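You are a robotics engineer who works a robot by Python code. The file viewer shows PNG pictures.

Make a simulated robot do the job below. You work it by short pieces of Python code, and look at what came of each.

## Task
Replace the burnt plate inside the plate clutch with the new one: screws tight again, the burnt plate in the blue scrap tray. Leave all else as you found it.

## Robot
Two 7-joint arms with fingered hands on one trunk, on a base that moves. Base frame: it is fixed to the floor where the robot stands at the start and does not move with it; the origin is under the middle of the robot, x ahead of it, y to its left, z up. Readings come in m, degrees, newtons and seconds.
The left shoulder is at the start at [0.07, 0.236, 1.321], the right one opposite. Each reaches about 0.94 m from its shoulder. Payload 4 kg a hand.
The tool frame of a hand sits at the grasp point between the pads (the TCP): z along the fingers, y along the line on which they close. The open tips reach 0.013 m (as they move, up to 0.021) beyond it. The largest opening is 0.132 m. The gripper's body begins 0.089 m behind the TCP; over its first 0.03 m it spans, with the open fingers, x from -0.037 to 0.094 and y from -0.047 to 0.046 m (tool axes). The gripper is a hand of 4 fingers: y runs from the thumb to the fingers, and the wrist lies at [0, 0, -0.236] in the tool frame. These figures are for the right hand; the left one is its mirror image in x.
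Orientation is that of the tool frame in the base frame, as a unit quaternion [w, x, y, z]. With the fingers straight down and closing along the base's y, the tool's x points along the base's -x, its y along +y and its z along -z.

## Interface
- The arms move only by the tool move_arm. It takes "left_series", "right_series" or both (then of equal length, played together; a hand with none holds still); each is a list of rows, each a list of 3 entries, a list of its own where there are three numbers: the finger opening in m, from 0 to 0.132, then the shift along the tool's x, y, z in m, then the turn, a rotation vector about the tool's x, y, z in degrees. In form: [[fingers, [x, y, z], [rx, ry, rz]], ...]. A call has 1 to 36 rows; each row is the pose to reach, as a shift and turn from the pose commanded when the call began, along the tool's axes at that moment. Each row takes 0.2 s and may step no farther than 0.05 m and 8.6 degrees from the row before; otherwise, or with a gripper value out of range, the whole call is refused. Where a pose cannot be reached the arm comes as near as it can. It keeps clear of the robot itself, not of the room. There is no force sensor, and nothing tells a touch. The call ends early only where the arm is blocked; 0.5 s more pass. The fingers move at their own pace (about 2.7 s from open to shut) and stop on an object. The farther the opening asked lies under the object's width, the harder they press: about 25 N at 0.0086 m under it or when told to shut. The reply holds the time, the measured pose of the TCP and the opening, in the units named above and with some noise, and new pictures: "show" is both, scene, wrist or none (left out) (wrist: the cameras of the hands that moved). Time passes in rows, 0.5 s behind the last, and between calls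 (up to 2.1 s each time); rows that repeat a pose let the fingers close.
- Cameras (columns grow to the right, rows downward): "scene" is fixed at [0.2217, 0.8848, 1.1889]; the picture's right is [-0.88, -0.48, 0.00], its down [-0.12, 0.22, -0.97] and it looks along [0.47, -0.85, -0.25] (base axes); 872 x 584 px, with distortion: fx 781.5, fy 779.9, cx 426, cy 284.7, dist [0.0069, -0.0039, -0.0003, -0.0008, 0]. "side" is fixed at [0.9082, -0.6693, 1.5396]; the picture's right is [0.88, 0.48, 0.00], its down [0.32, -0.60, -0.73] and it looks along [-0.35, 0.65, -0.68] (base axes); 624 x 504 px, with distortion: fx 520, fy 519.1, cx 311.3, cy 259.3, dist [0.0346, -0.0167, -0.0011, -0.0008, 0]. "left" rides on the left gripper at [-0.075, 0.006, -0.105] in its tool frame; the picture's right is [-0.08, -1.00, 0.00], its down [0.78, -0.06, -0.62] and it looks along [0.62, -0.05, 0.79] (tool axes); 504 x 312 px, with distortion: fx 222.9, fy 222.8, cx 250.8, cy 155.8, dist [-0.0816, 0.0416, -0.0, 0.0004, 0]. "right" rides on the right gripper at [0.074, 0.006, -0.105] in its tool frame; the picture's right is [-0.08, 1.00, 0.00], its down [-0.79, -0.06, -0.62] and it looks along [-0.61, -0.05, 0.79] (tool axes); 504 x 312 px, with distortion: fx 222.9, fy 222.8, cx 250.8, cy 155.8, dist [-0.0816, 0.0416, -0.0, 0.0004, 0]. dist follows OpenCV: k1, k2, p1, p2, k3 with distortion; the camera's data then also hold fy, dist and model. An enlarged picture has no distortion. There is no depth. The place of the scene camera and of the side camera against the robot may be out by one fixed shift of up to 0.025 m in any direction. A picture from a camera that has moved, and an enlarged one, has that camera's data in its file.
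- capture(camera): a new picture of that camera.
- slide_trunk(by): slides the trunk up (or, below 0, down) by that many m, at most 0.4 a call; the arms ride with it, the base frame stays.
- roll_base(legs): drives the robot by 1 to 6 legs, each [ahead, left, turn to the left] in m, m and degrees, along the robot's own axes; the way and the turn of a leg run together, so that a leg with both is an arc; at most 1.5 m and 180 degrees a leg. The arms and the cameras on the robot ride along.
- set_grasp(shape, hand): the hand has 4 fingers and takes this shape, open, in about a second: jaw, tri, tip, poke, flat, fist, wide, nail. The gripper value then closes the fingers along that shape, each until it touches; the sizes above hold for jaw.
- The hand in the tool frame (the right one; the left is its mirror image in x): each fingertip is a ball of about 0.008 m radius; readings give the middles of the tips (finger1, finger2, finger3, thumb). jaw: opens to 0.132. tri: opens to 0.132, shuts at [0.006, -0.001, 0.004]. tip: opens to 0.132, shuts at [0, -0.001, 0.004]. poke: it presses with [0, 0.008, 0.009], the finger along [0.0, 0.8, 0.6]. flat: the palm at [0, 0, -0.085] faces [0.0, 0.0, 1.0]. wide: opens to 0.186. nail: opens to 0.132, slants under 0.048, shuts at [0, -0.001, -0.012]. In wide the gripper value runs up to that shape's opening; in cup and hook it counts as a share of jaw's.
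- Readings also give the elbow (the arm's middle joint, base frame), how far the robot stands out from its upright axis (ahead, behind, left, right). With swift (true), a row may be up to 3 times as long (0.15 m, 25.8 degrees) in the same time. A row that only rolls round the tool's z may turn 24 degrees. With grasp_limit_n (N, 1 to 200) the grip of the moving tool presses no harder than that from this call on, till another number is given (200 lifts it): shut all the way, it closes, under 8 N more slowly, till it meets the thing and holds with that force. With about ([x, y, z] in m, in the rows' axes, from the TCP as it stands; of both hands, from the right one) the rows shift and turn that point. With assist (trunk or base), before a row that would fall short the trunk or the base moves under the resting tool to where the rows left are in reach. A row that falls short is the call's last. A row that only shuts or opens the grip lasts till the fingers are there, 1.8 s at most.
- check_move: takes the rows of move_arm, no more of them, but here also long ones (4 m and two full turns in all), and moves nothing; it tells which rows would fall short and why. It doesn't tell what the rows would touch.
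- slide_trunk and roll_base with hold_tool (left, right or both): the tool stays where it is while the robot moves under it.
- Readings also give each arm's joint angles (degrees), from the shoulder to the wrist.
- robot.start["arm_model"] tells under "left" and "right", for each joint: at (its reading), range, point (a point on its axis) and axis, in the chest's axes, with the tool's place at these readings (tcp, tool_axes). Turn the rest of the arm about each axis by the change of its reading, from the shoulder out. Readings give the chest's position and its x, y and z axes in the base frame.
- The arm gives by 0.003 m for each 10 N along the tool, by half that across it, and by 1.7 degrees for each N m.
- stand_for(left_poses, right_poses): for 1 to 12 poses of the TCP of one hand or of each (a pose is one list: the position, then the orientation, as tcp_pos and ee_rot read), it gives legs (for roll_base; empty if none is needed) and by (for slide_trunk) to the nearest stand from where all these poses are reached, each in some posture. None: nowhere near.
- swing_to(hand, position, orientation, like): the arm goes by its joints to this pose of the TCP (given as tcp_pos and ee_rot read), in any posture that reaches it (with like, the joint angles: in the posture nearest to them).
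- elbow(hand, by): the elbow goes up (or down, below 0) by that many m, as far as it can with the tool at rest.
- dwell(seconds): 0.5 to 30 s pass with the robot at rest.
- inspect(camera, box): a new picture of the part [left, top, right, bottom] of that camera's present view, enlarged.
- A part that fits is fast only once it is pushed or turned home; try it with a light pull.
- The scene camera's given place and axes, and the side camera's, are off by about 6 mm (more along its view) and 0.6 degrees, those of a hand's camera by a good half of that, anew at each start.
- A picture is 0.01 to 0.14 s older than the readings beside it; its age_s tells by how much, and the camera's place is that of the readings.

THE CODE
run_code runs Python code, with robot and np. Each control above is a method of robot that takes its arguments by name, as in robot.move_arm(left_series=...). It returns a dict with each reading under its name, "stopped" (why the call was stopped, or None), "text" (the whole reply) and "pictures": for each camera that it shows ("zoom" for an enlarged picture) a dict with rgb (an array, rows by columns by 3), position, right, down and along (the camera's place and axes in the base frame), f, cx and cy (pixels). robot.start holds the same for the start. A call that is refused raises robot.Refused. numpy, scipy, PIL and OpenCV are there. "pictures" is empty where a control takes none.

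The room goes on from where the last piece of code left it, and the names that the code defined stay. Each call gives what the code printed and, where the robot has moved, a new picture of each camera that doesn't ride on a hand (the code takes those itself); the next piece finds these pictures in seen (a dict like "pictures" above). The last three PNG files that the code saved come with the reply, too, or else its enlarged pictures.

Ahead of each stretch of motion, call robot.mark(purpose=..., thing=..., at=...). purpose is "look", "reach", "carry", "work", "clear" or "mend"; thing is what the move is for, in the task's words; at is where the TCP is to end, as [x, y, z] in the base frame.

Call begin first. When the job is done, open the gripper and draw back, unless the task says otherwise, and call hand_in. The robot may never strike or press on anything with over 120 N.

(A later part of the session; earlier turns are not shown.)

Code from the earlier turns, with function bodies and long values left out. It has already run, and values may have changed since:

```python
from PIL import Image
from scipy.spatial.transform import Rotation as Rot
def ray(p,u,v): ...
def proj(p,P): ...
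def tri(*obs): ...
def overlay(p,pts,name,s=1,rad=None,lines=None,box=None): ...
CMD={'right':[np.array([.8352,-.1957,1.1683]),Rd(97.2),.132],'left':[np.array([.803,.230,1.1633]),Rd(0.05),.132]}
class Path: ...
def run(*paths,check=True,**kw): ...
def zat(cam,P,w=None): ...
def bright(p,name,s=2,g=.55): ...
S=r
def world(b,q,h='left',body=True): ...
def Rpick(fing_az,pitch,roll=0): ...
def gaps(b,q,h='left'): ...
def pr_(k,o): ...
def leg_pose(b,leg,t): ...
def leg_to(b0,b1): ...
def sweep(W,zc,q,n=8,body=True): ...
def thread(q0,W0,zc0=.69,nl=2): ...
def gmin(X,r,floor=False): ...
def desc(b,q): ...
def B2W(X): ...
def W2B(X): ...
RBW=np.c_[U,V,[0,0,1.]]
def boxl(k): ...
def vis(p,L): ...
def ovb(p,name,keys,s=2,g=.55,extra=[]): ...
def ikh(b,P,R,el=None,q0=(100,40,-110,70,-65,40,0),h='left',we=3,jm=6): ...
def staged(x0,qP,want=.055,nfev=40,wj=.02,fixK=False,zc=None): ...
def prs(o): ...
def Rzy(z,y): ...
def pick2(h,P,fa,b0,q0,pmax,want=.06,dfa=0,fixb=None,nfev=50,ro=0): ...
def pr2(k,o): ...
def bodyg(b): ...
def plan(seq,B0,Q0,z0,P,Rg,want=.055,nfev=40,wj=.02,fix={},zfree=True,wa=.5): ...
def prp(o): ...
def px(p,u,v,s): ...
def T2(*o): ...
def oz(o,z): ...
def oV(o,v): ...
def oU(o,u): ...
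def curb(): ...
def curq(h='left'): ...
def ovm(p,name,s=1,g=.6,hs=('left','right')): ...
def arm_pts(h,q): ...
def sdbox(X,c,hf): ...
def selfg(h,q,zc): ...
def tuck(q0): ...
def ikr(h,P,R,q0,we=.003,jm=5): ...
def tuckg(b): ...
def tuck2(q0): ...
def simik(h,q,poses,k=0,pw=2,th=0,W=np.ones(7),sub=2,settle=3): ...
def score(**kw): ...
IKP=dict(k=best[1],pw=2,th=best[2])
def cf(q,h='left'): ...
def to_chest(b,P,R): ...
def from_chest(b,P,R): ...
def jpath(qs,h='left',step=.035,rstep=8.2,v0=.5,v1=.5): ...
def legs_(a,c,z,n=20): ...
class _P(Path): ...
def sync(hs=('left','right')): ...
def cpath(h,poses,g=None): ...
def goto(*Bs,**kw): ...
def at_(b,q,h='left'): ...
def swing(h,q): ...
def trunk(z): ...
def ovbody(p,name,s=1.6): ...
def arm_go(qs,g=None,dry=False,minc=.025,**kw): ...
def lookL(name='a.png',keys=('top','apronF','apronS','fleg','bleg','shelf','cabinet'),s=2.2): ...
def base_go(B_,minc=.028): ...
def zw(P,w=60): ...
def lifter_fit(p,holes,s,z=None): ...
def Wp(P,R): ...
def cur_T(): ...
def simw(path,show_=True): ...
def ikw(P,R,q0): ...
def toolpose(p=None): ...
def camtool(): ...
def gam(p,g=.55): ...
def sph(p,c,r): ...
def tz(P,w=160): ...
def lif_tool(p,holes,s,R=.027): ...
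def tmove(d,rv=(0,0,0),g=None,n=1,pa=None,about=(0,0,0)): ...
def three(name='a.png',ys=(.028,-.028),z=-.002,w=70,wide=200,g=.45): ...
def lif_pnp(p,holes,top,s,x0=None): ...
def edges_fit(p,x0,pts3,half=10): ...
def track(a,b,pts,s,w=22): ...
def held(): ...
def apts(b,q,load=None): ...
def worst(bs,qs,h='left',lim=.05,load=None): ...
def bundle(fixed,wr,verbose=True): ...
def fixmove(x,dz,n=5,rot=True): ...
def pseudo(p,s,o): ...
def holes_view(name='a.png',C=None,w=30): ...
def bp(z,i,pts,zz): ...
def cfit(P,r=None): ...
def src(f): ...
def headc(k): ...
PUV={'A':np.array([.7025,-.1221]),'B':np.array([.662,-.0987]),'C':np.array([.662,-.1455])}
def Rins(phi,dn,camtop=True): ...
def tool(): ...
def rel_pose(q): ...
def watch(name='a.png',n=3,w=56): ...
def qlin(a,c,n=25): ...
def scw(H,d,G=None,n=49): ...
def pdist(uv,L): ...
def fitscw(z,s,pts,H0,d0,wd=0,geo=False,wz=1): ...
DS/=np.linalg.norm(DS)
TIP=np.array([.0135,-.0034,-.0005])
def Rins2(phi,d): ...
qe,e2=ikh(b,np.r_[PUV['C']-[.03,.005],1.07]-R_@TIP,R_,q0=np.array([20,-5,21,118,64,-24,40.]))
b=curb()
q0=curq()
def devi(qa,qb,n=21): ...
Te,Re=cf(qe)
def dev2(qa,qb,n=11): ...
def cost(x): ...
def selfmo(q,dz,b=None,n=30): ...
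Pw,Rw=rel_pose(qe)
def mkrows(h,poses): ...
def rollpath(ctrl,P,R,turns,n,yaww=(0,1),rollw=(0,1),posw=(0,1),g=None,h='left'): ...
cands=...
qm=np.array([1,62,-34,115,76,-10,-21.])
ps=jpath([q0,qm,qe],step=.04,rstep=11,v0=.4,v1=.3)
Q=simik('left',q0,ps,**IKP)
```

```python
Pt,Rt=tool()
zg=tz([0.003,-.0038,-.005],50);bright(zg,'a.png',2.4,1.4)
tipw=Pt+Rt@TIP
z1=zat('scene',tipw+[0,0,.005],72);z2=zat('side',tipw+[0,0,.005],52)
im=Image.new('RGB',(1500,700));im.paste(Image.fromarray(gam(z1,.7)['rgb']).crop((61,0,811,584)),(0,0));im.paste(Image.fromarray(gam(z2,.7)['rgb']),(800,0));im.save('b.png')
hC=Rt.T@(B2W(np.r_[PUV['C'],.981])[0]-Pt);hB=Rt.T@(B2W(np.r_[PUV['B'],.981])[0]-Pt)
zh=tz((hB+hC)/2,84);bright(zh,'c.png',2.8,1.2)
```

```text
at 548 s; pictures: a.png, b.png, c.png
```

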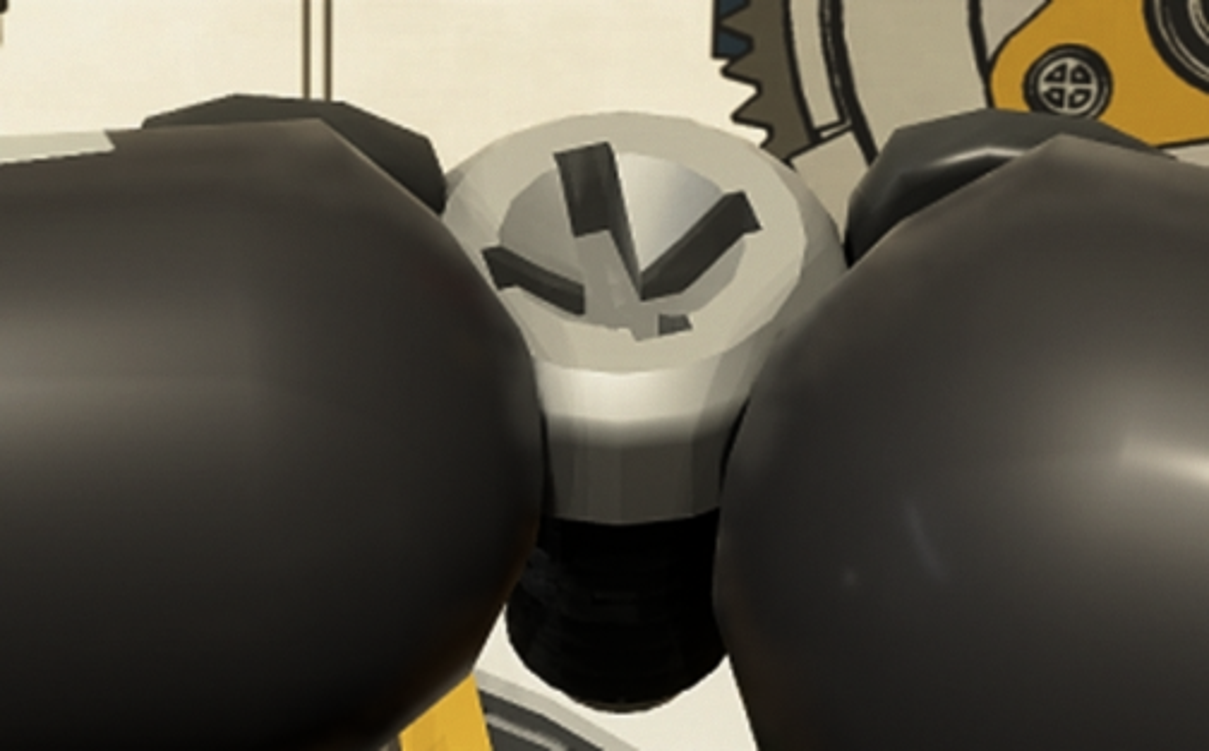

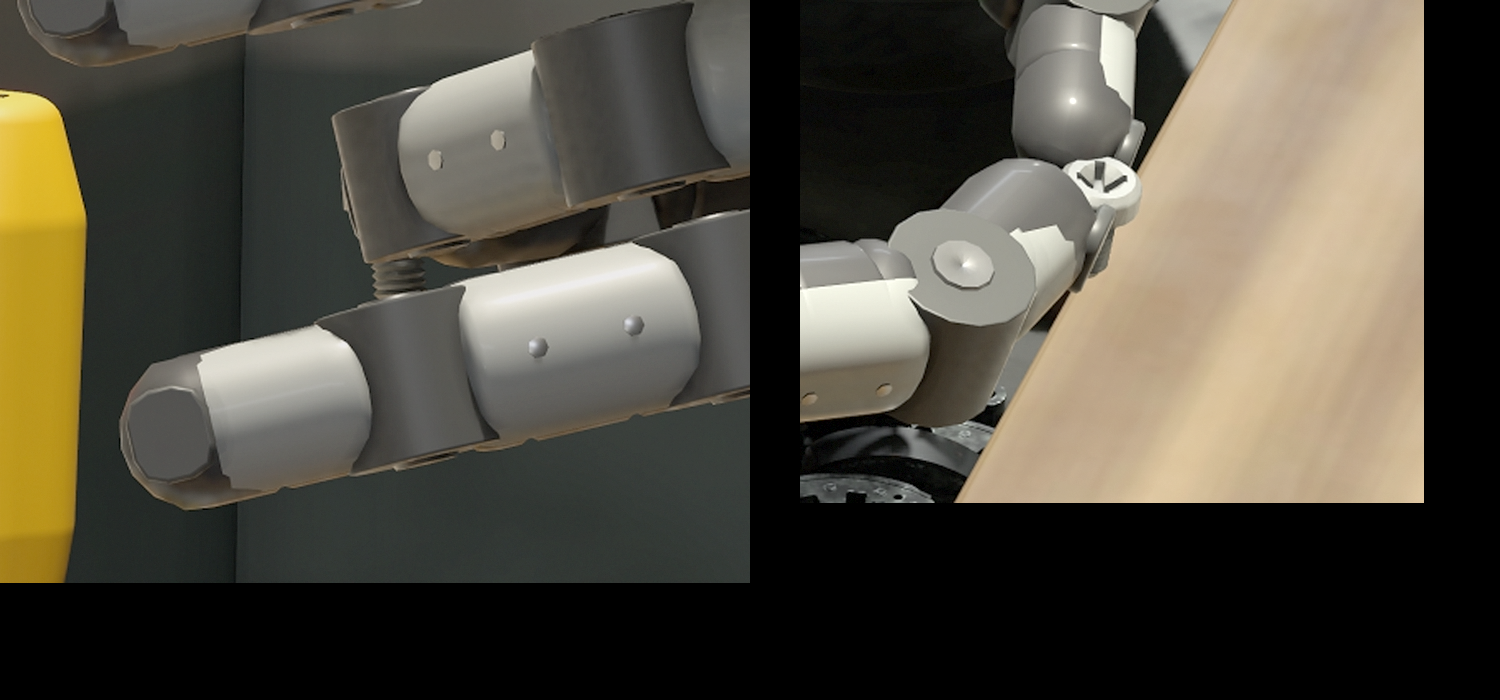

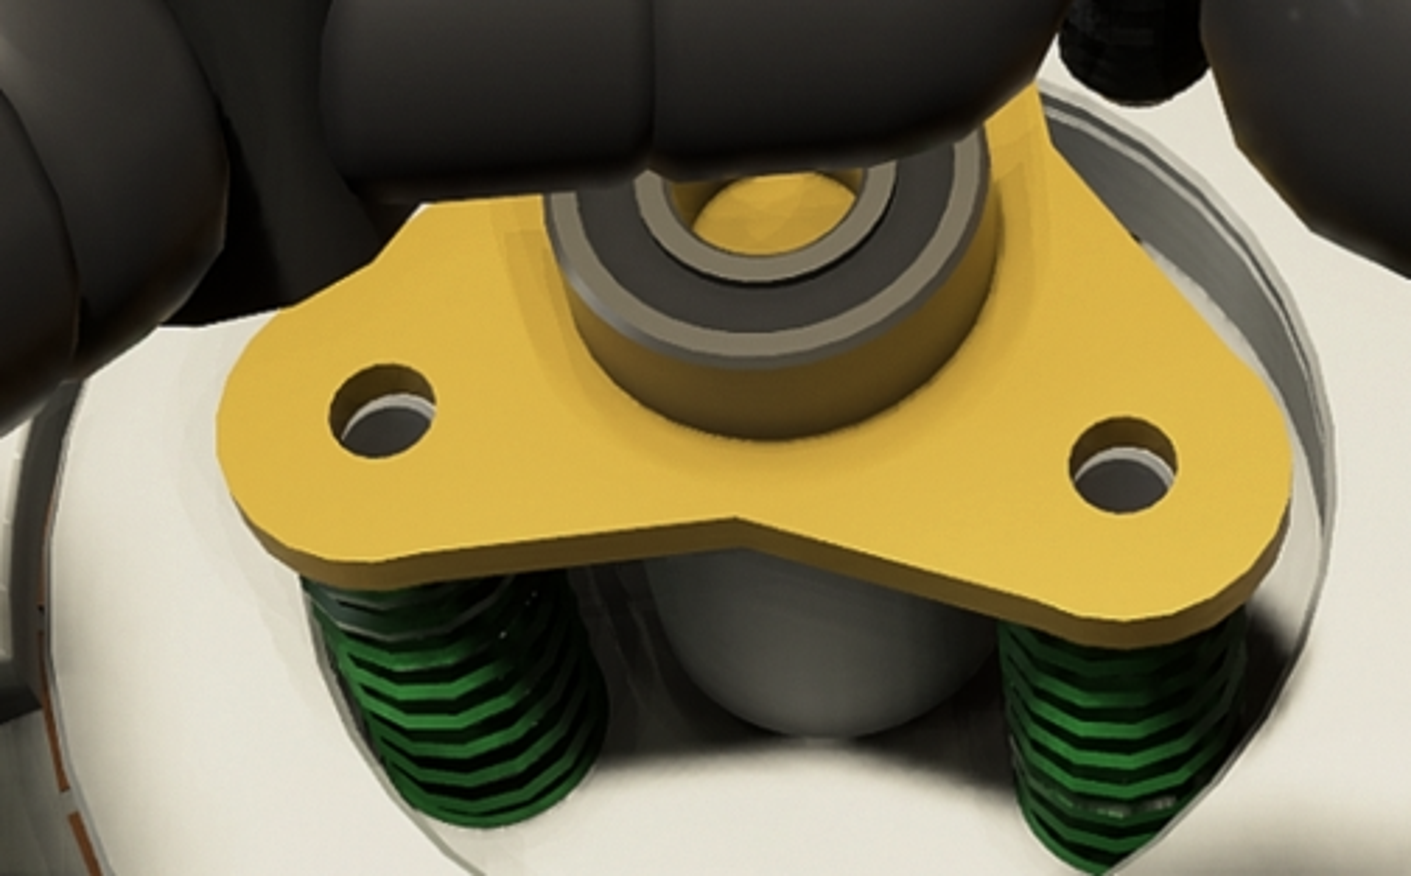

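```python
GEO=np.array([(0,.00425),(.0013,.0053),(.004,.00545),(.0142,.00287),(.015,.0022)])
pts={0:[(625,111),(805,240),(770,320),(690,363),(610,373),(550,365)],1:[(610,447),(680,440),(845,245),(445,185)],2:[(620,524),(545,517),(715,510)],3:[(620,708),(545,680),(507,610),(720,665)]}
H,d,G=fitscw(zg,2.4,pts,np.array([-.001,-.0017,-.004]),DS)
overlay(zg,[],'a.png',2.4,lines=scw(H,d,G))
def holes_tool(z,s,uB,uC,L=.0468):
    up=tool()[1].T@[0,0,1];o,r1=ray(*px(z,*uB,s));_,r2=ray(*px(z,*uC,s));a=r1/-(r1@up);c=r2/-(r2@up);k=L/np.linalg.norm(a-c);return o+a*k,o+c*k
tB,tC=holes_tool(zh,2.8,(383,411),(1124,466));print('C tool',tC*1000,'expected',hC*1000,'world offset (hole seen - known)',Rt@(tC-hC)*1000,Rt@(tB-hB)*1000)
# fixed cameras: head top and shank against the readings
o,r=ray(z2,1105-800,178);Hw=Pt+Rt@H;print('side: head pred px',proj(z2,Hw),'seen',(305,178),'scene: shank pred',proj(z1,Pt+Rt@(H+d*.011)),'seen',(400+61,280))
```

```text
H [-1.12 -1.79 -3.54] d [ 0.977 -0.087  0.196] tip [13.54 -3.09 -0.6 ] rms 0.71
C tool [91.6243 -9.8132 53.6644] expected [88.8472 -9.9928 50.1808] world offset (hole seen - known) [ 2.4238  1.0733 -3.5852] [ 2.592   1.0941 -3.5852]
side: head pred px [[321.5593 187.7697]] seen (305, 178) scene: shank pred [[434.0302 297.0534]] seen (461, 280)
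at 548 s; pictures: a.png
```

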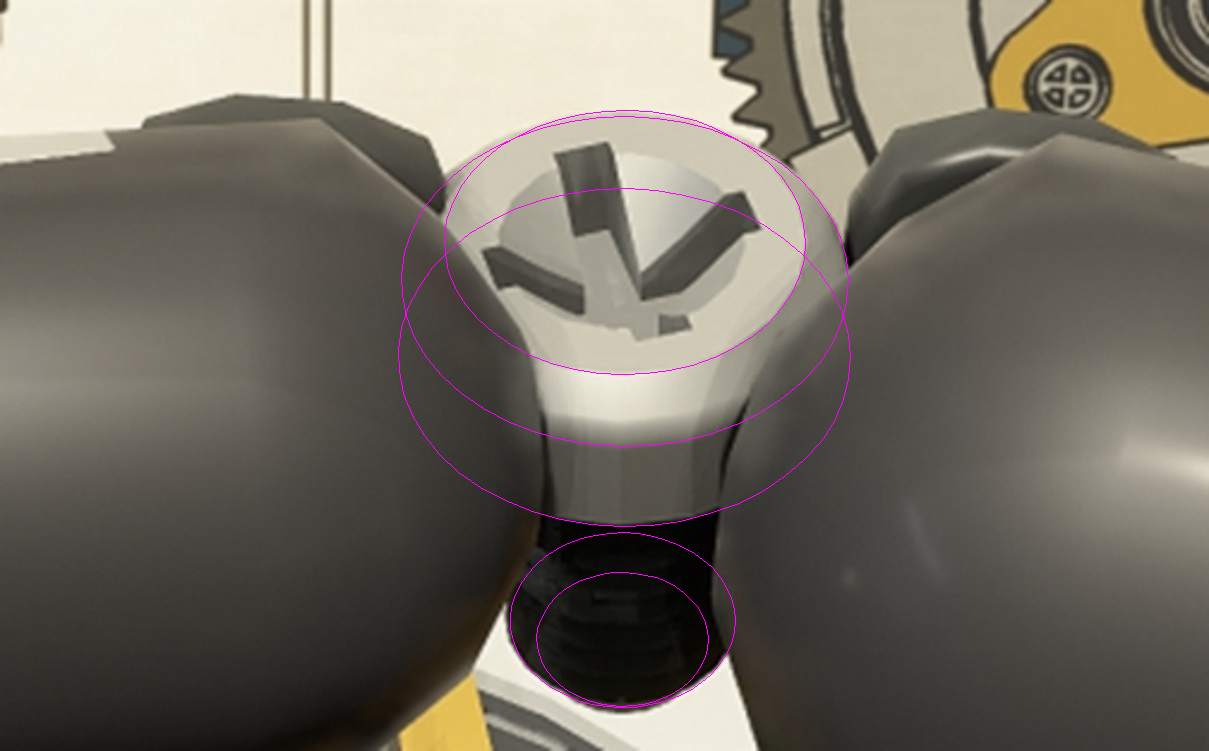

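```python
DS=d.copy();HS=H.copy();TIP=H+d*.015
def minrot(a,c):
    ax=np.cross(a,c);s=np.linalg.norm(ax);return Rot.from_rotvec(ax/max(s,1e-12)*np.arctan2(s,a@c)).as_matrix()
Pc,Rc,_=CMD['left'];gt=Rt.T@[0,0,-1];Rn=Rc@minrot(DS,gt);HOLEc=Pc+Rc@tC
Pn=HOLEc+[0,0,.008]-Rn@TIP
pa=Path('left').curve([Pn+[0,0,.04]],Pn,Rn,n=7,v0=.5,v1=.2)
Q=simw(pa);run(pa)
def ins_view(k,name='a.png',dz=.004):
    "fixed cameras on a hole"
    P=B2W(np.r_[PUV[k],.981])[0];z1=zat('scene',P+[0,0,dz],48);z2=zat('side',P+[0,0,dz],36)
    im=Image.new('RGB',(1500,620));im.paste(Image.fromarray(gam(z1,.7)['rgb']),(0,0));im.paste(Image.fromarray(gam(z2,.8)['rgb']),(876,0));im.save(name);return z1,z2
z1,z2=ins_view('C','b.png')
zg=tz([0.009,-.0045,-.005],60);bright(zg,'a.png',2.6,.9)
```

```text
rows 7 pred [ 15.  -6.  24. 115.  56. -26.  48.] fing-items:-12 thumb-items:-5 load-items:10 palm-items:12
t 550.0 stopped None
left [ 0.6807 -0.0597  0.9985] yaw 11.9 z [ 0.9573  0.2193 -0.1885] gap 0.0041 [15, -6, 24, 115, 55, -26, 48]
 rows 7 reading-cmd mm [-1.7 -0.6 -1.7]
at 550 s; pictures: scene, side, b.png, a.png
```

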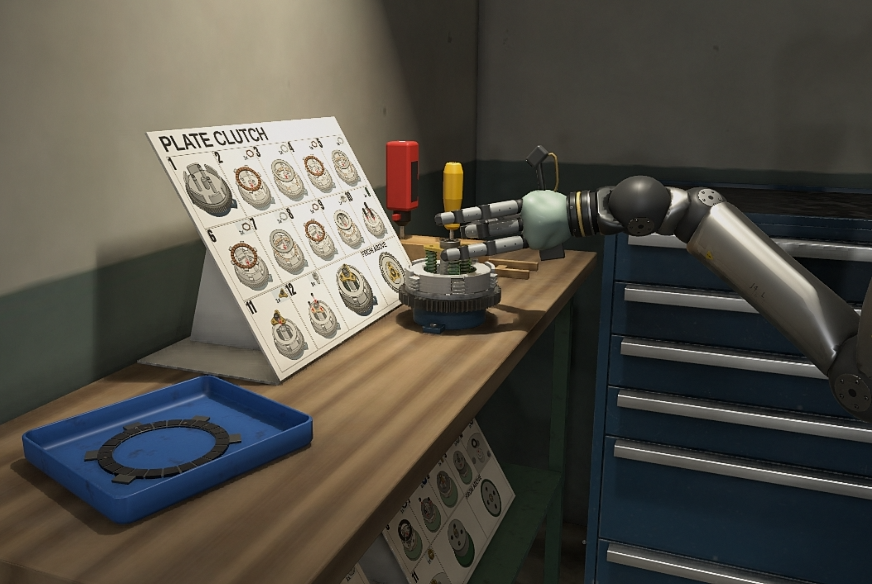

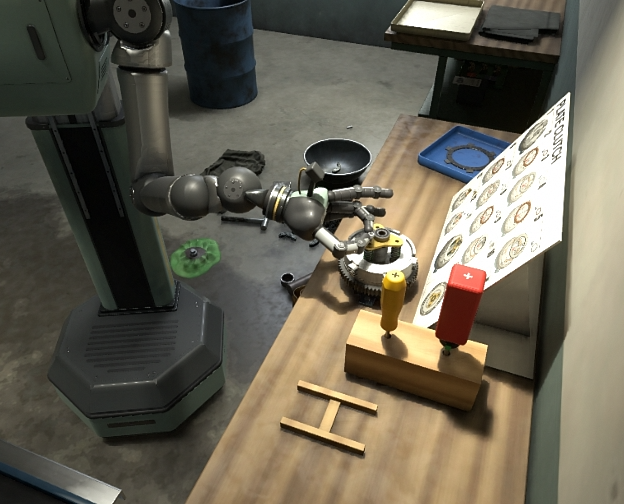

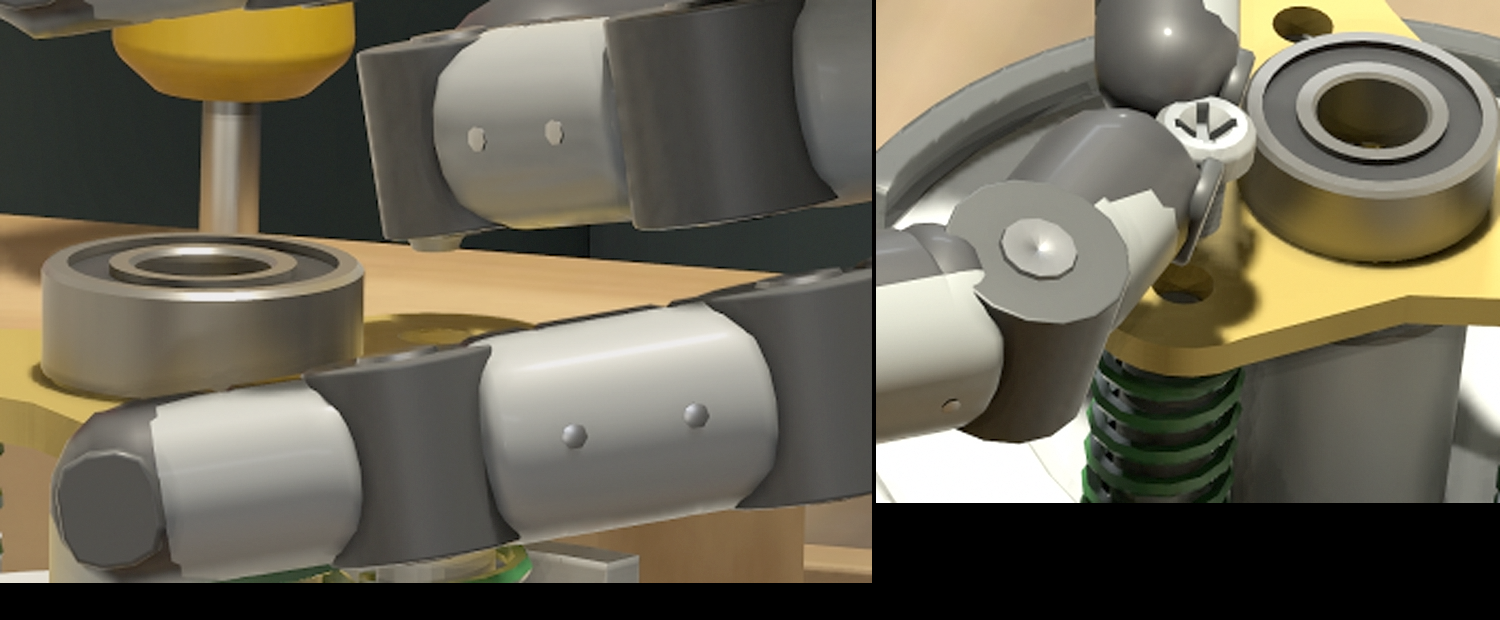

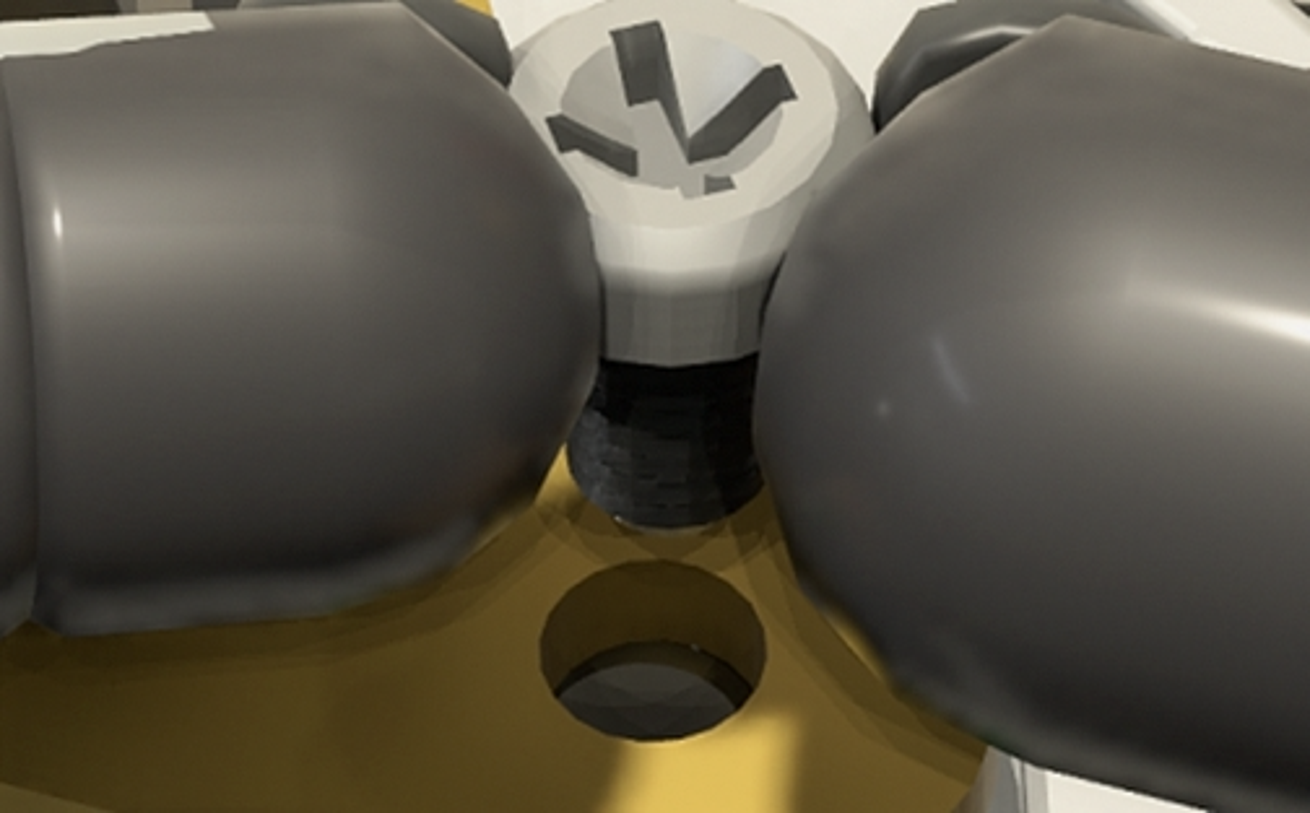

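```python
Pt,Rt=tool()
hC3,e1=tri((z1,432,336),(z2,307,283));print('hole',W2B(hC3),e1)
def rel_solve(obs):
    "obs: (camera, tip px, hole px, rotation to world, distance) -> tip minus hole in the bench frame"
    A=[];y=[]
    for z,ut,uh,R,Ph,w in obs:
        o,rt=ray(z,*ut);_,rh=ray(z,*uh);L=np.linalg.norm(Ph-o);rt=RBW.T@R@rt;rh=RBW.T@R@rh;M=np.eye(3)-np.outer(rt,rt);A.append(M*w);y.append(-M@rh*L*w)
    A=np.vstack(A);y=np.concatenate(y);x=np.linalg.lstsq(A,y,rcond=None)[0];print('tip-hole mm (U,V,z)',(x*1000).round(2),'res',(np.linalg.norm((A@x-y).reshape(-1,3),axis=1)*1000).round(2));return x
I3=np.eye(3);Ph_t=TIP+DS*.008
x=rel_solve([(z1,(435,246),(432,336),I3,hC3,1),(zg,px(zg,668,459,2.6)[1:],px(zg,652,650,2.6)[1:],Rt,Ph_t,1)])
x=rel_solve([(z1,(435,246),(432,336),I3,hC3,1),(z2,(325,226),(307,283),I3,hC3,.5),(zg,px(zg,668,459,2.6)[1:],px(zg,652,650,2.6)[1:],Rt,Ph_t,1)])
print('tip px predicted',(proj(zg,TIP)+.5)*2.6-.5)
Hd=hC3+RBW@x+[0,0,.015];print('head px side if upright',proj(z2,Hd)-proj(z2,hC3)+[307,283],'seen (328,121)')
overlay(zg,[],'a.png',2.6,lines=scw(HS,DS))
```

```text
hole [ 0.6625 -0.146   0.9812] [6.700955454517928e-05, 6.70095545453283e-05]
tip-hole mm (U,V,z) [ 0.26 -0.46  8.18] res [0.31 0.31]
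tip-hole mm (U,V,z) [ 0.4  -0.4   8.18] res [0.44 0.52 0.2 ]
tip px predicted [[671.8794 470.2942]]
head px side if upright [[326.2241 119.6764]] seen (328,121)
at 550 s; pictures: a.png
```

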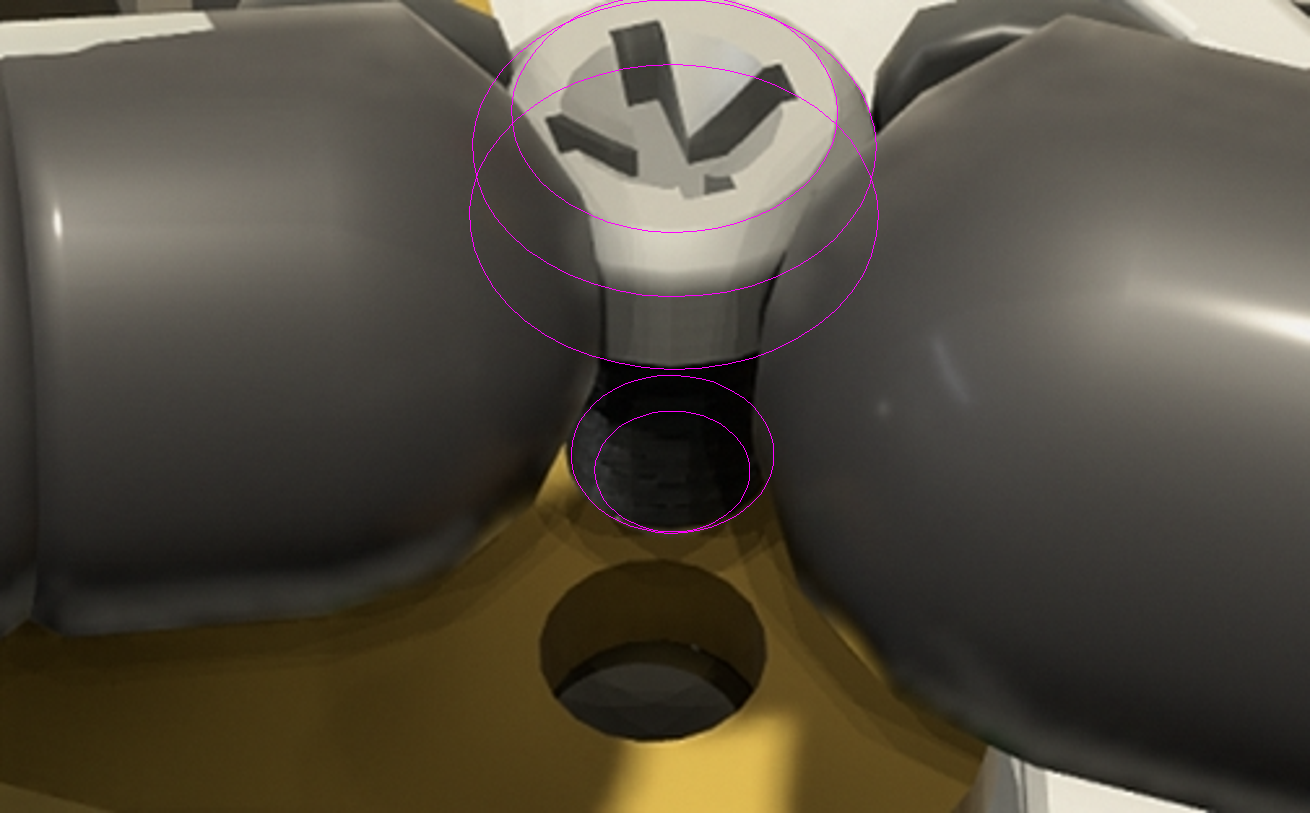

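```python
robot.mark(purpose='work',thing='screw into the front right hole of the lifter plate',at=(CMD['left'][0]-[0,0,.013]).tolist())
P0=CMD['left'][0].copy();dv=RBW@np.array([-.0004,.0007,0])
run(Path('left').to(P0+dv+[0,0,-.004],n=1).to(P0+dv+[0,0,-.0068],n=1))
z1,z2=ins_view('C','b.png')
zg=tz([0.009,-.0045,-.005],60);overlay(gam(zg,.8),[],'a.png',2.6,lines=scw(HS,DS)[3:])
```

```text
t 550.6 stopped None
left [ 0.6814 -0.0586  0.9926] yaw 11.9 z [ 0.9573  0.2193 -0.1885] gap 0.0041 [14, -6, 24, 115, 55, -26, 49]
 rows 2 reading-cmd mm [-0.5 -0.2 -0.8]
at 551 s; pictures: scene, side, b.png, a.png
```

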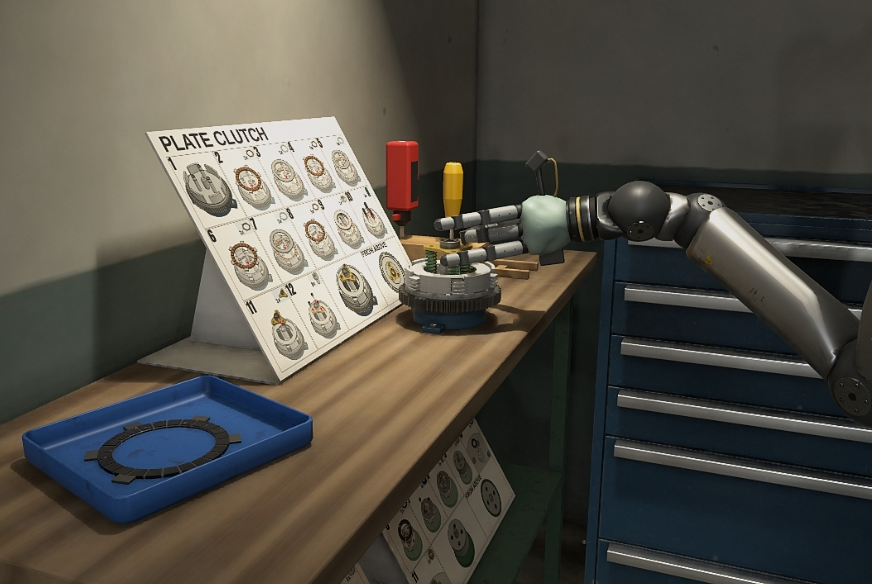

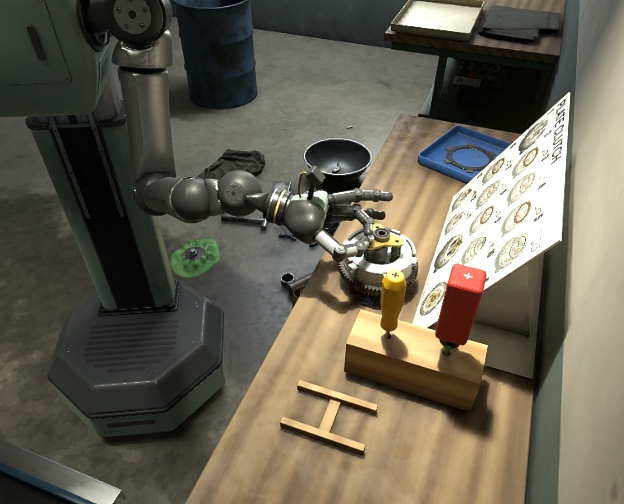

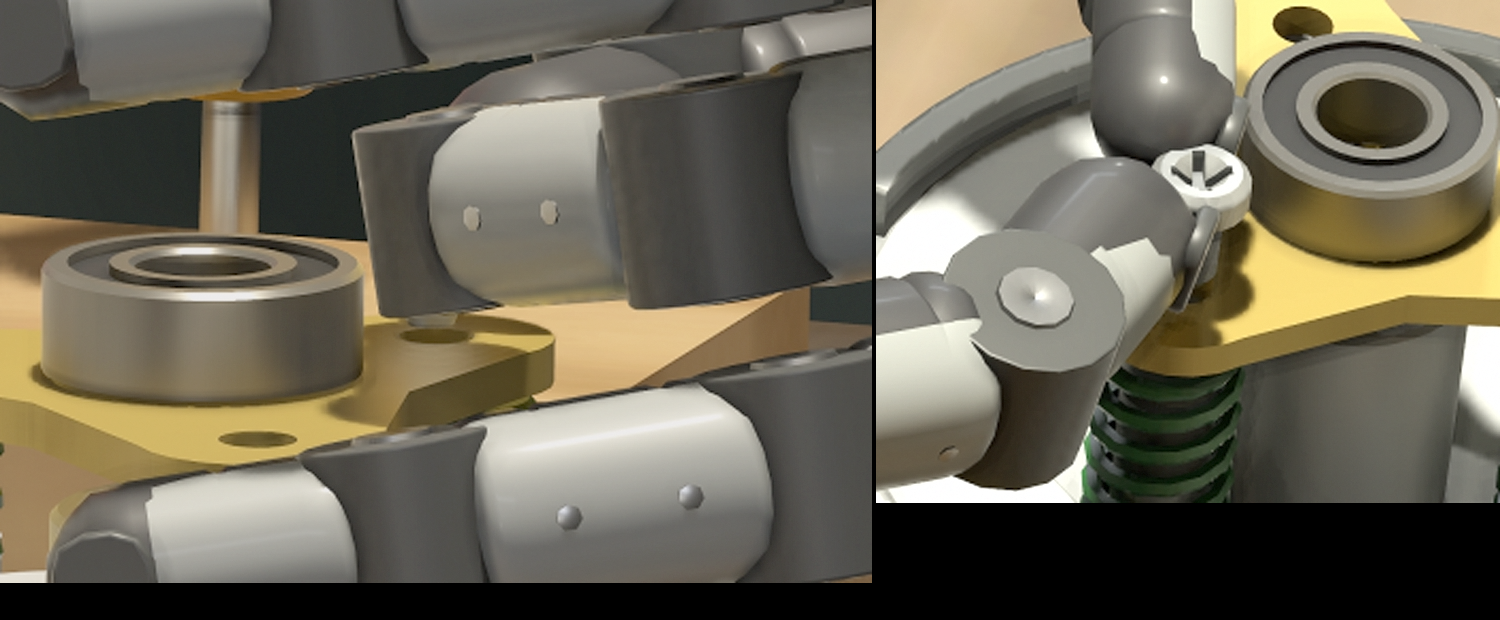

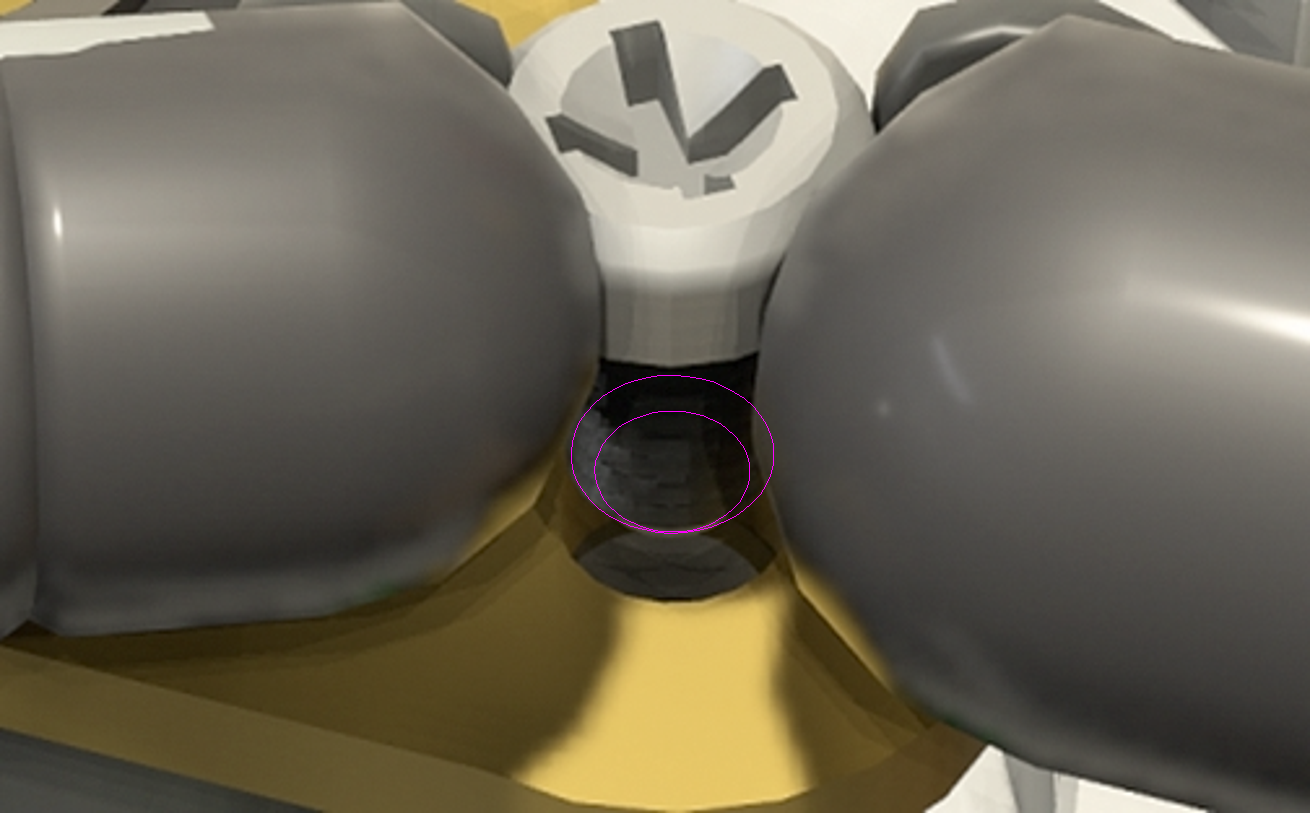

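```python
P0=CMD['left'][0].copy();dv=RBW@np.array([-.0005,.0001,0])
run(Path('left').to(P0+dv+[0,0,-.0005],n=1).to(P0+dv+[0,0,-.0025],n=1).to(P0+dv+[0,0,-.0045],n=1).to(P0+dv+[0,0,-.0065],n=1))
z1,z2=ins_view('C','b.png')
zg=tz([0.009,-.0045,-.005],60);overlay(gam(zg,.8),[],'a.png',2.6,lines=scw(HS,DS)[:3])
```

```text
t 551.7 stopped None
left [ 0.6801 -0.0575  0.987 ] yaw 11.9 z [ 0.9573  0.219  -0.1888] gap 0.0042 [13, -6, 24, 114, 54, -25, 51]
 rows 4 reading-cmd mm [-1.3  0.9  0.1]
at 552 s; pictures: scene, side, b.png, a.png
```

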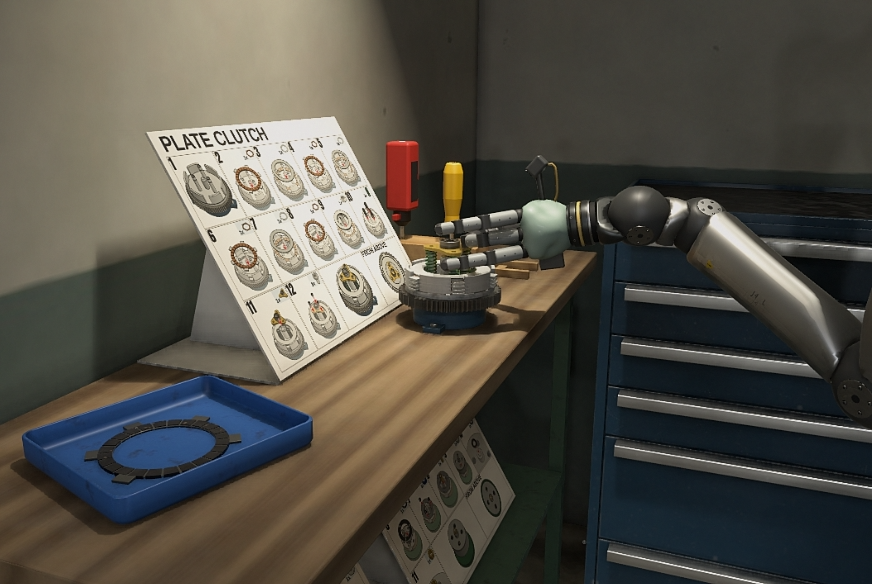

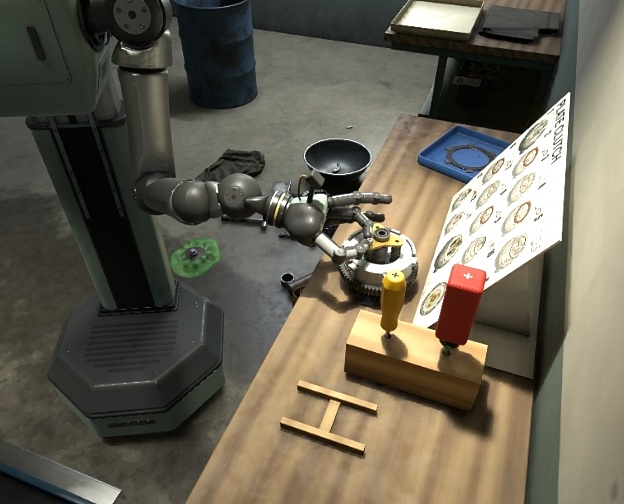

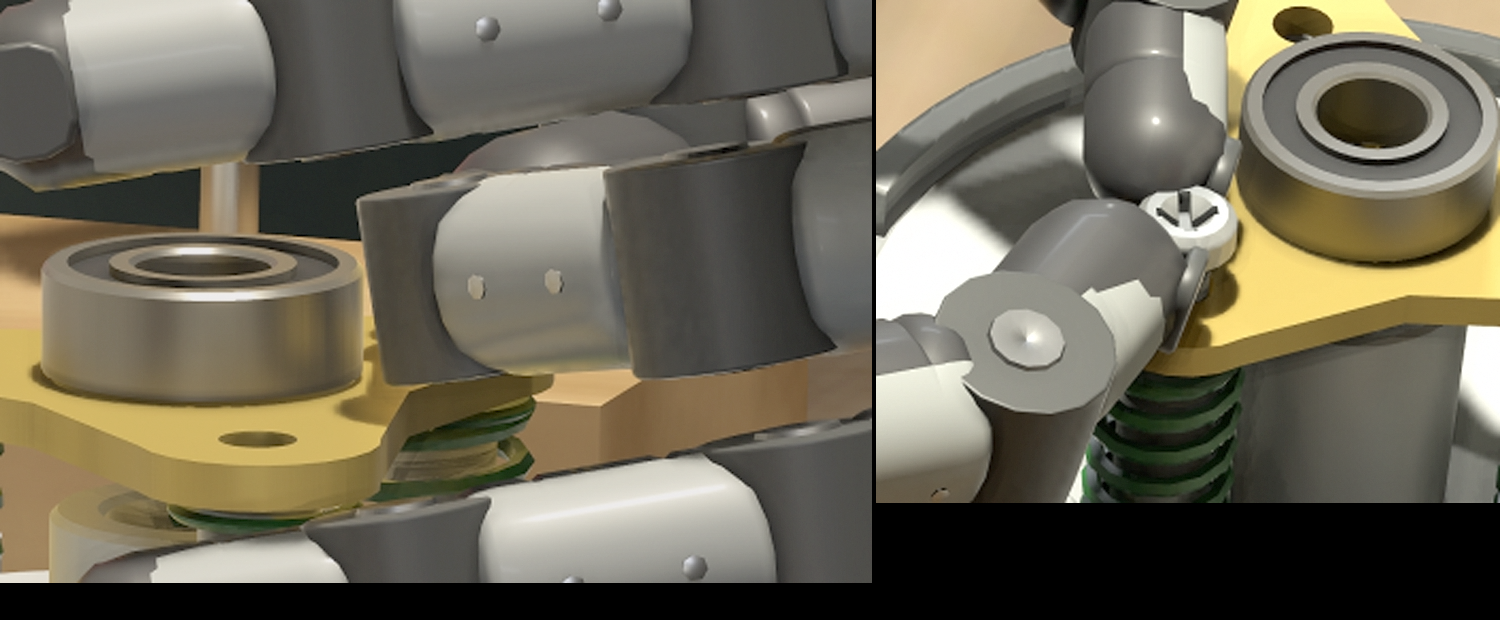

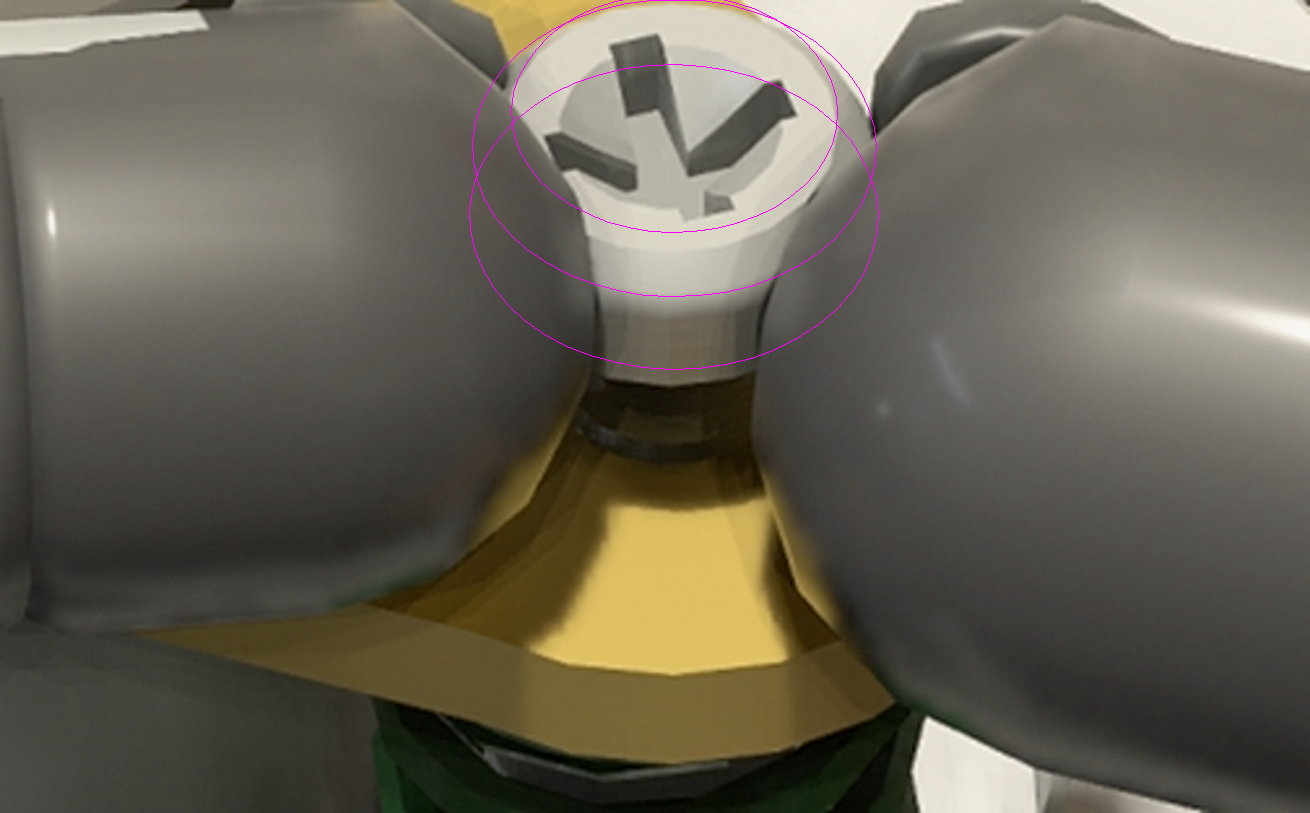

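```python
P0=CMD['left'][0].copy()
run(Path('left').to(P0+[0,0,-.0008],n=1).grip(.0125,1))
print(S['left_fingertips'])
z1,z2=ins_view('C','b.png')
zg=tz([0.006,-.0045,-.005],60);bright(zg,'a.png',2.6,.9)
```

```text
t 553.1 stopped None
left [ 0.68   -0.0571  0.9865] yaw 11.9 z [ 0.9576  0.2189 -0.1873] gap 0.012 [13, -6, 24, 114, 54, -25, 51]
 rows 2 reading-cmd mm [-1.4  1.3  0.4]
[[-0.023, 0.0816, 0.0018], [0.0, 0.0117, -0.0108], [0.0228, 0.0818, 0.0019], [0.0004, -0.0179, -0.0128]]
at 553 s; pictures: scene, side, b.png, a.png
```

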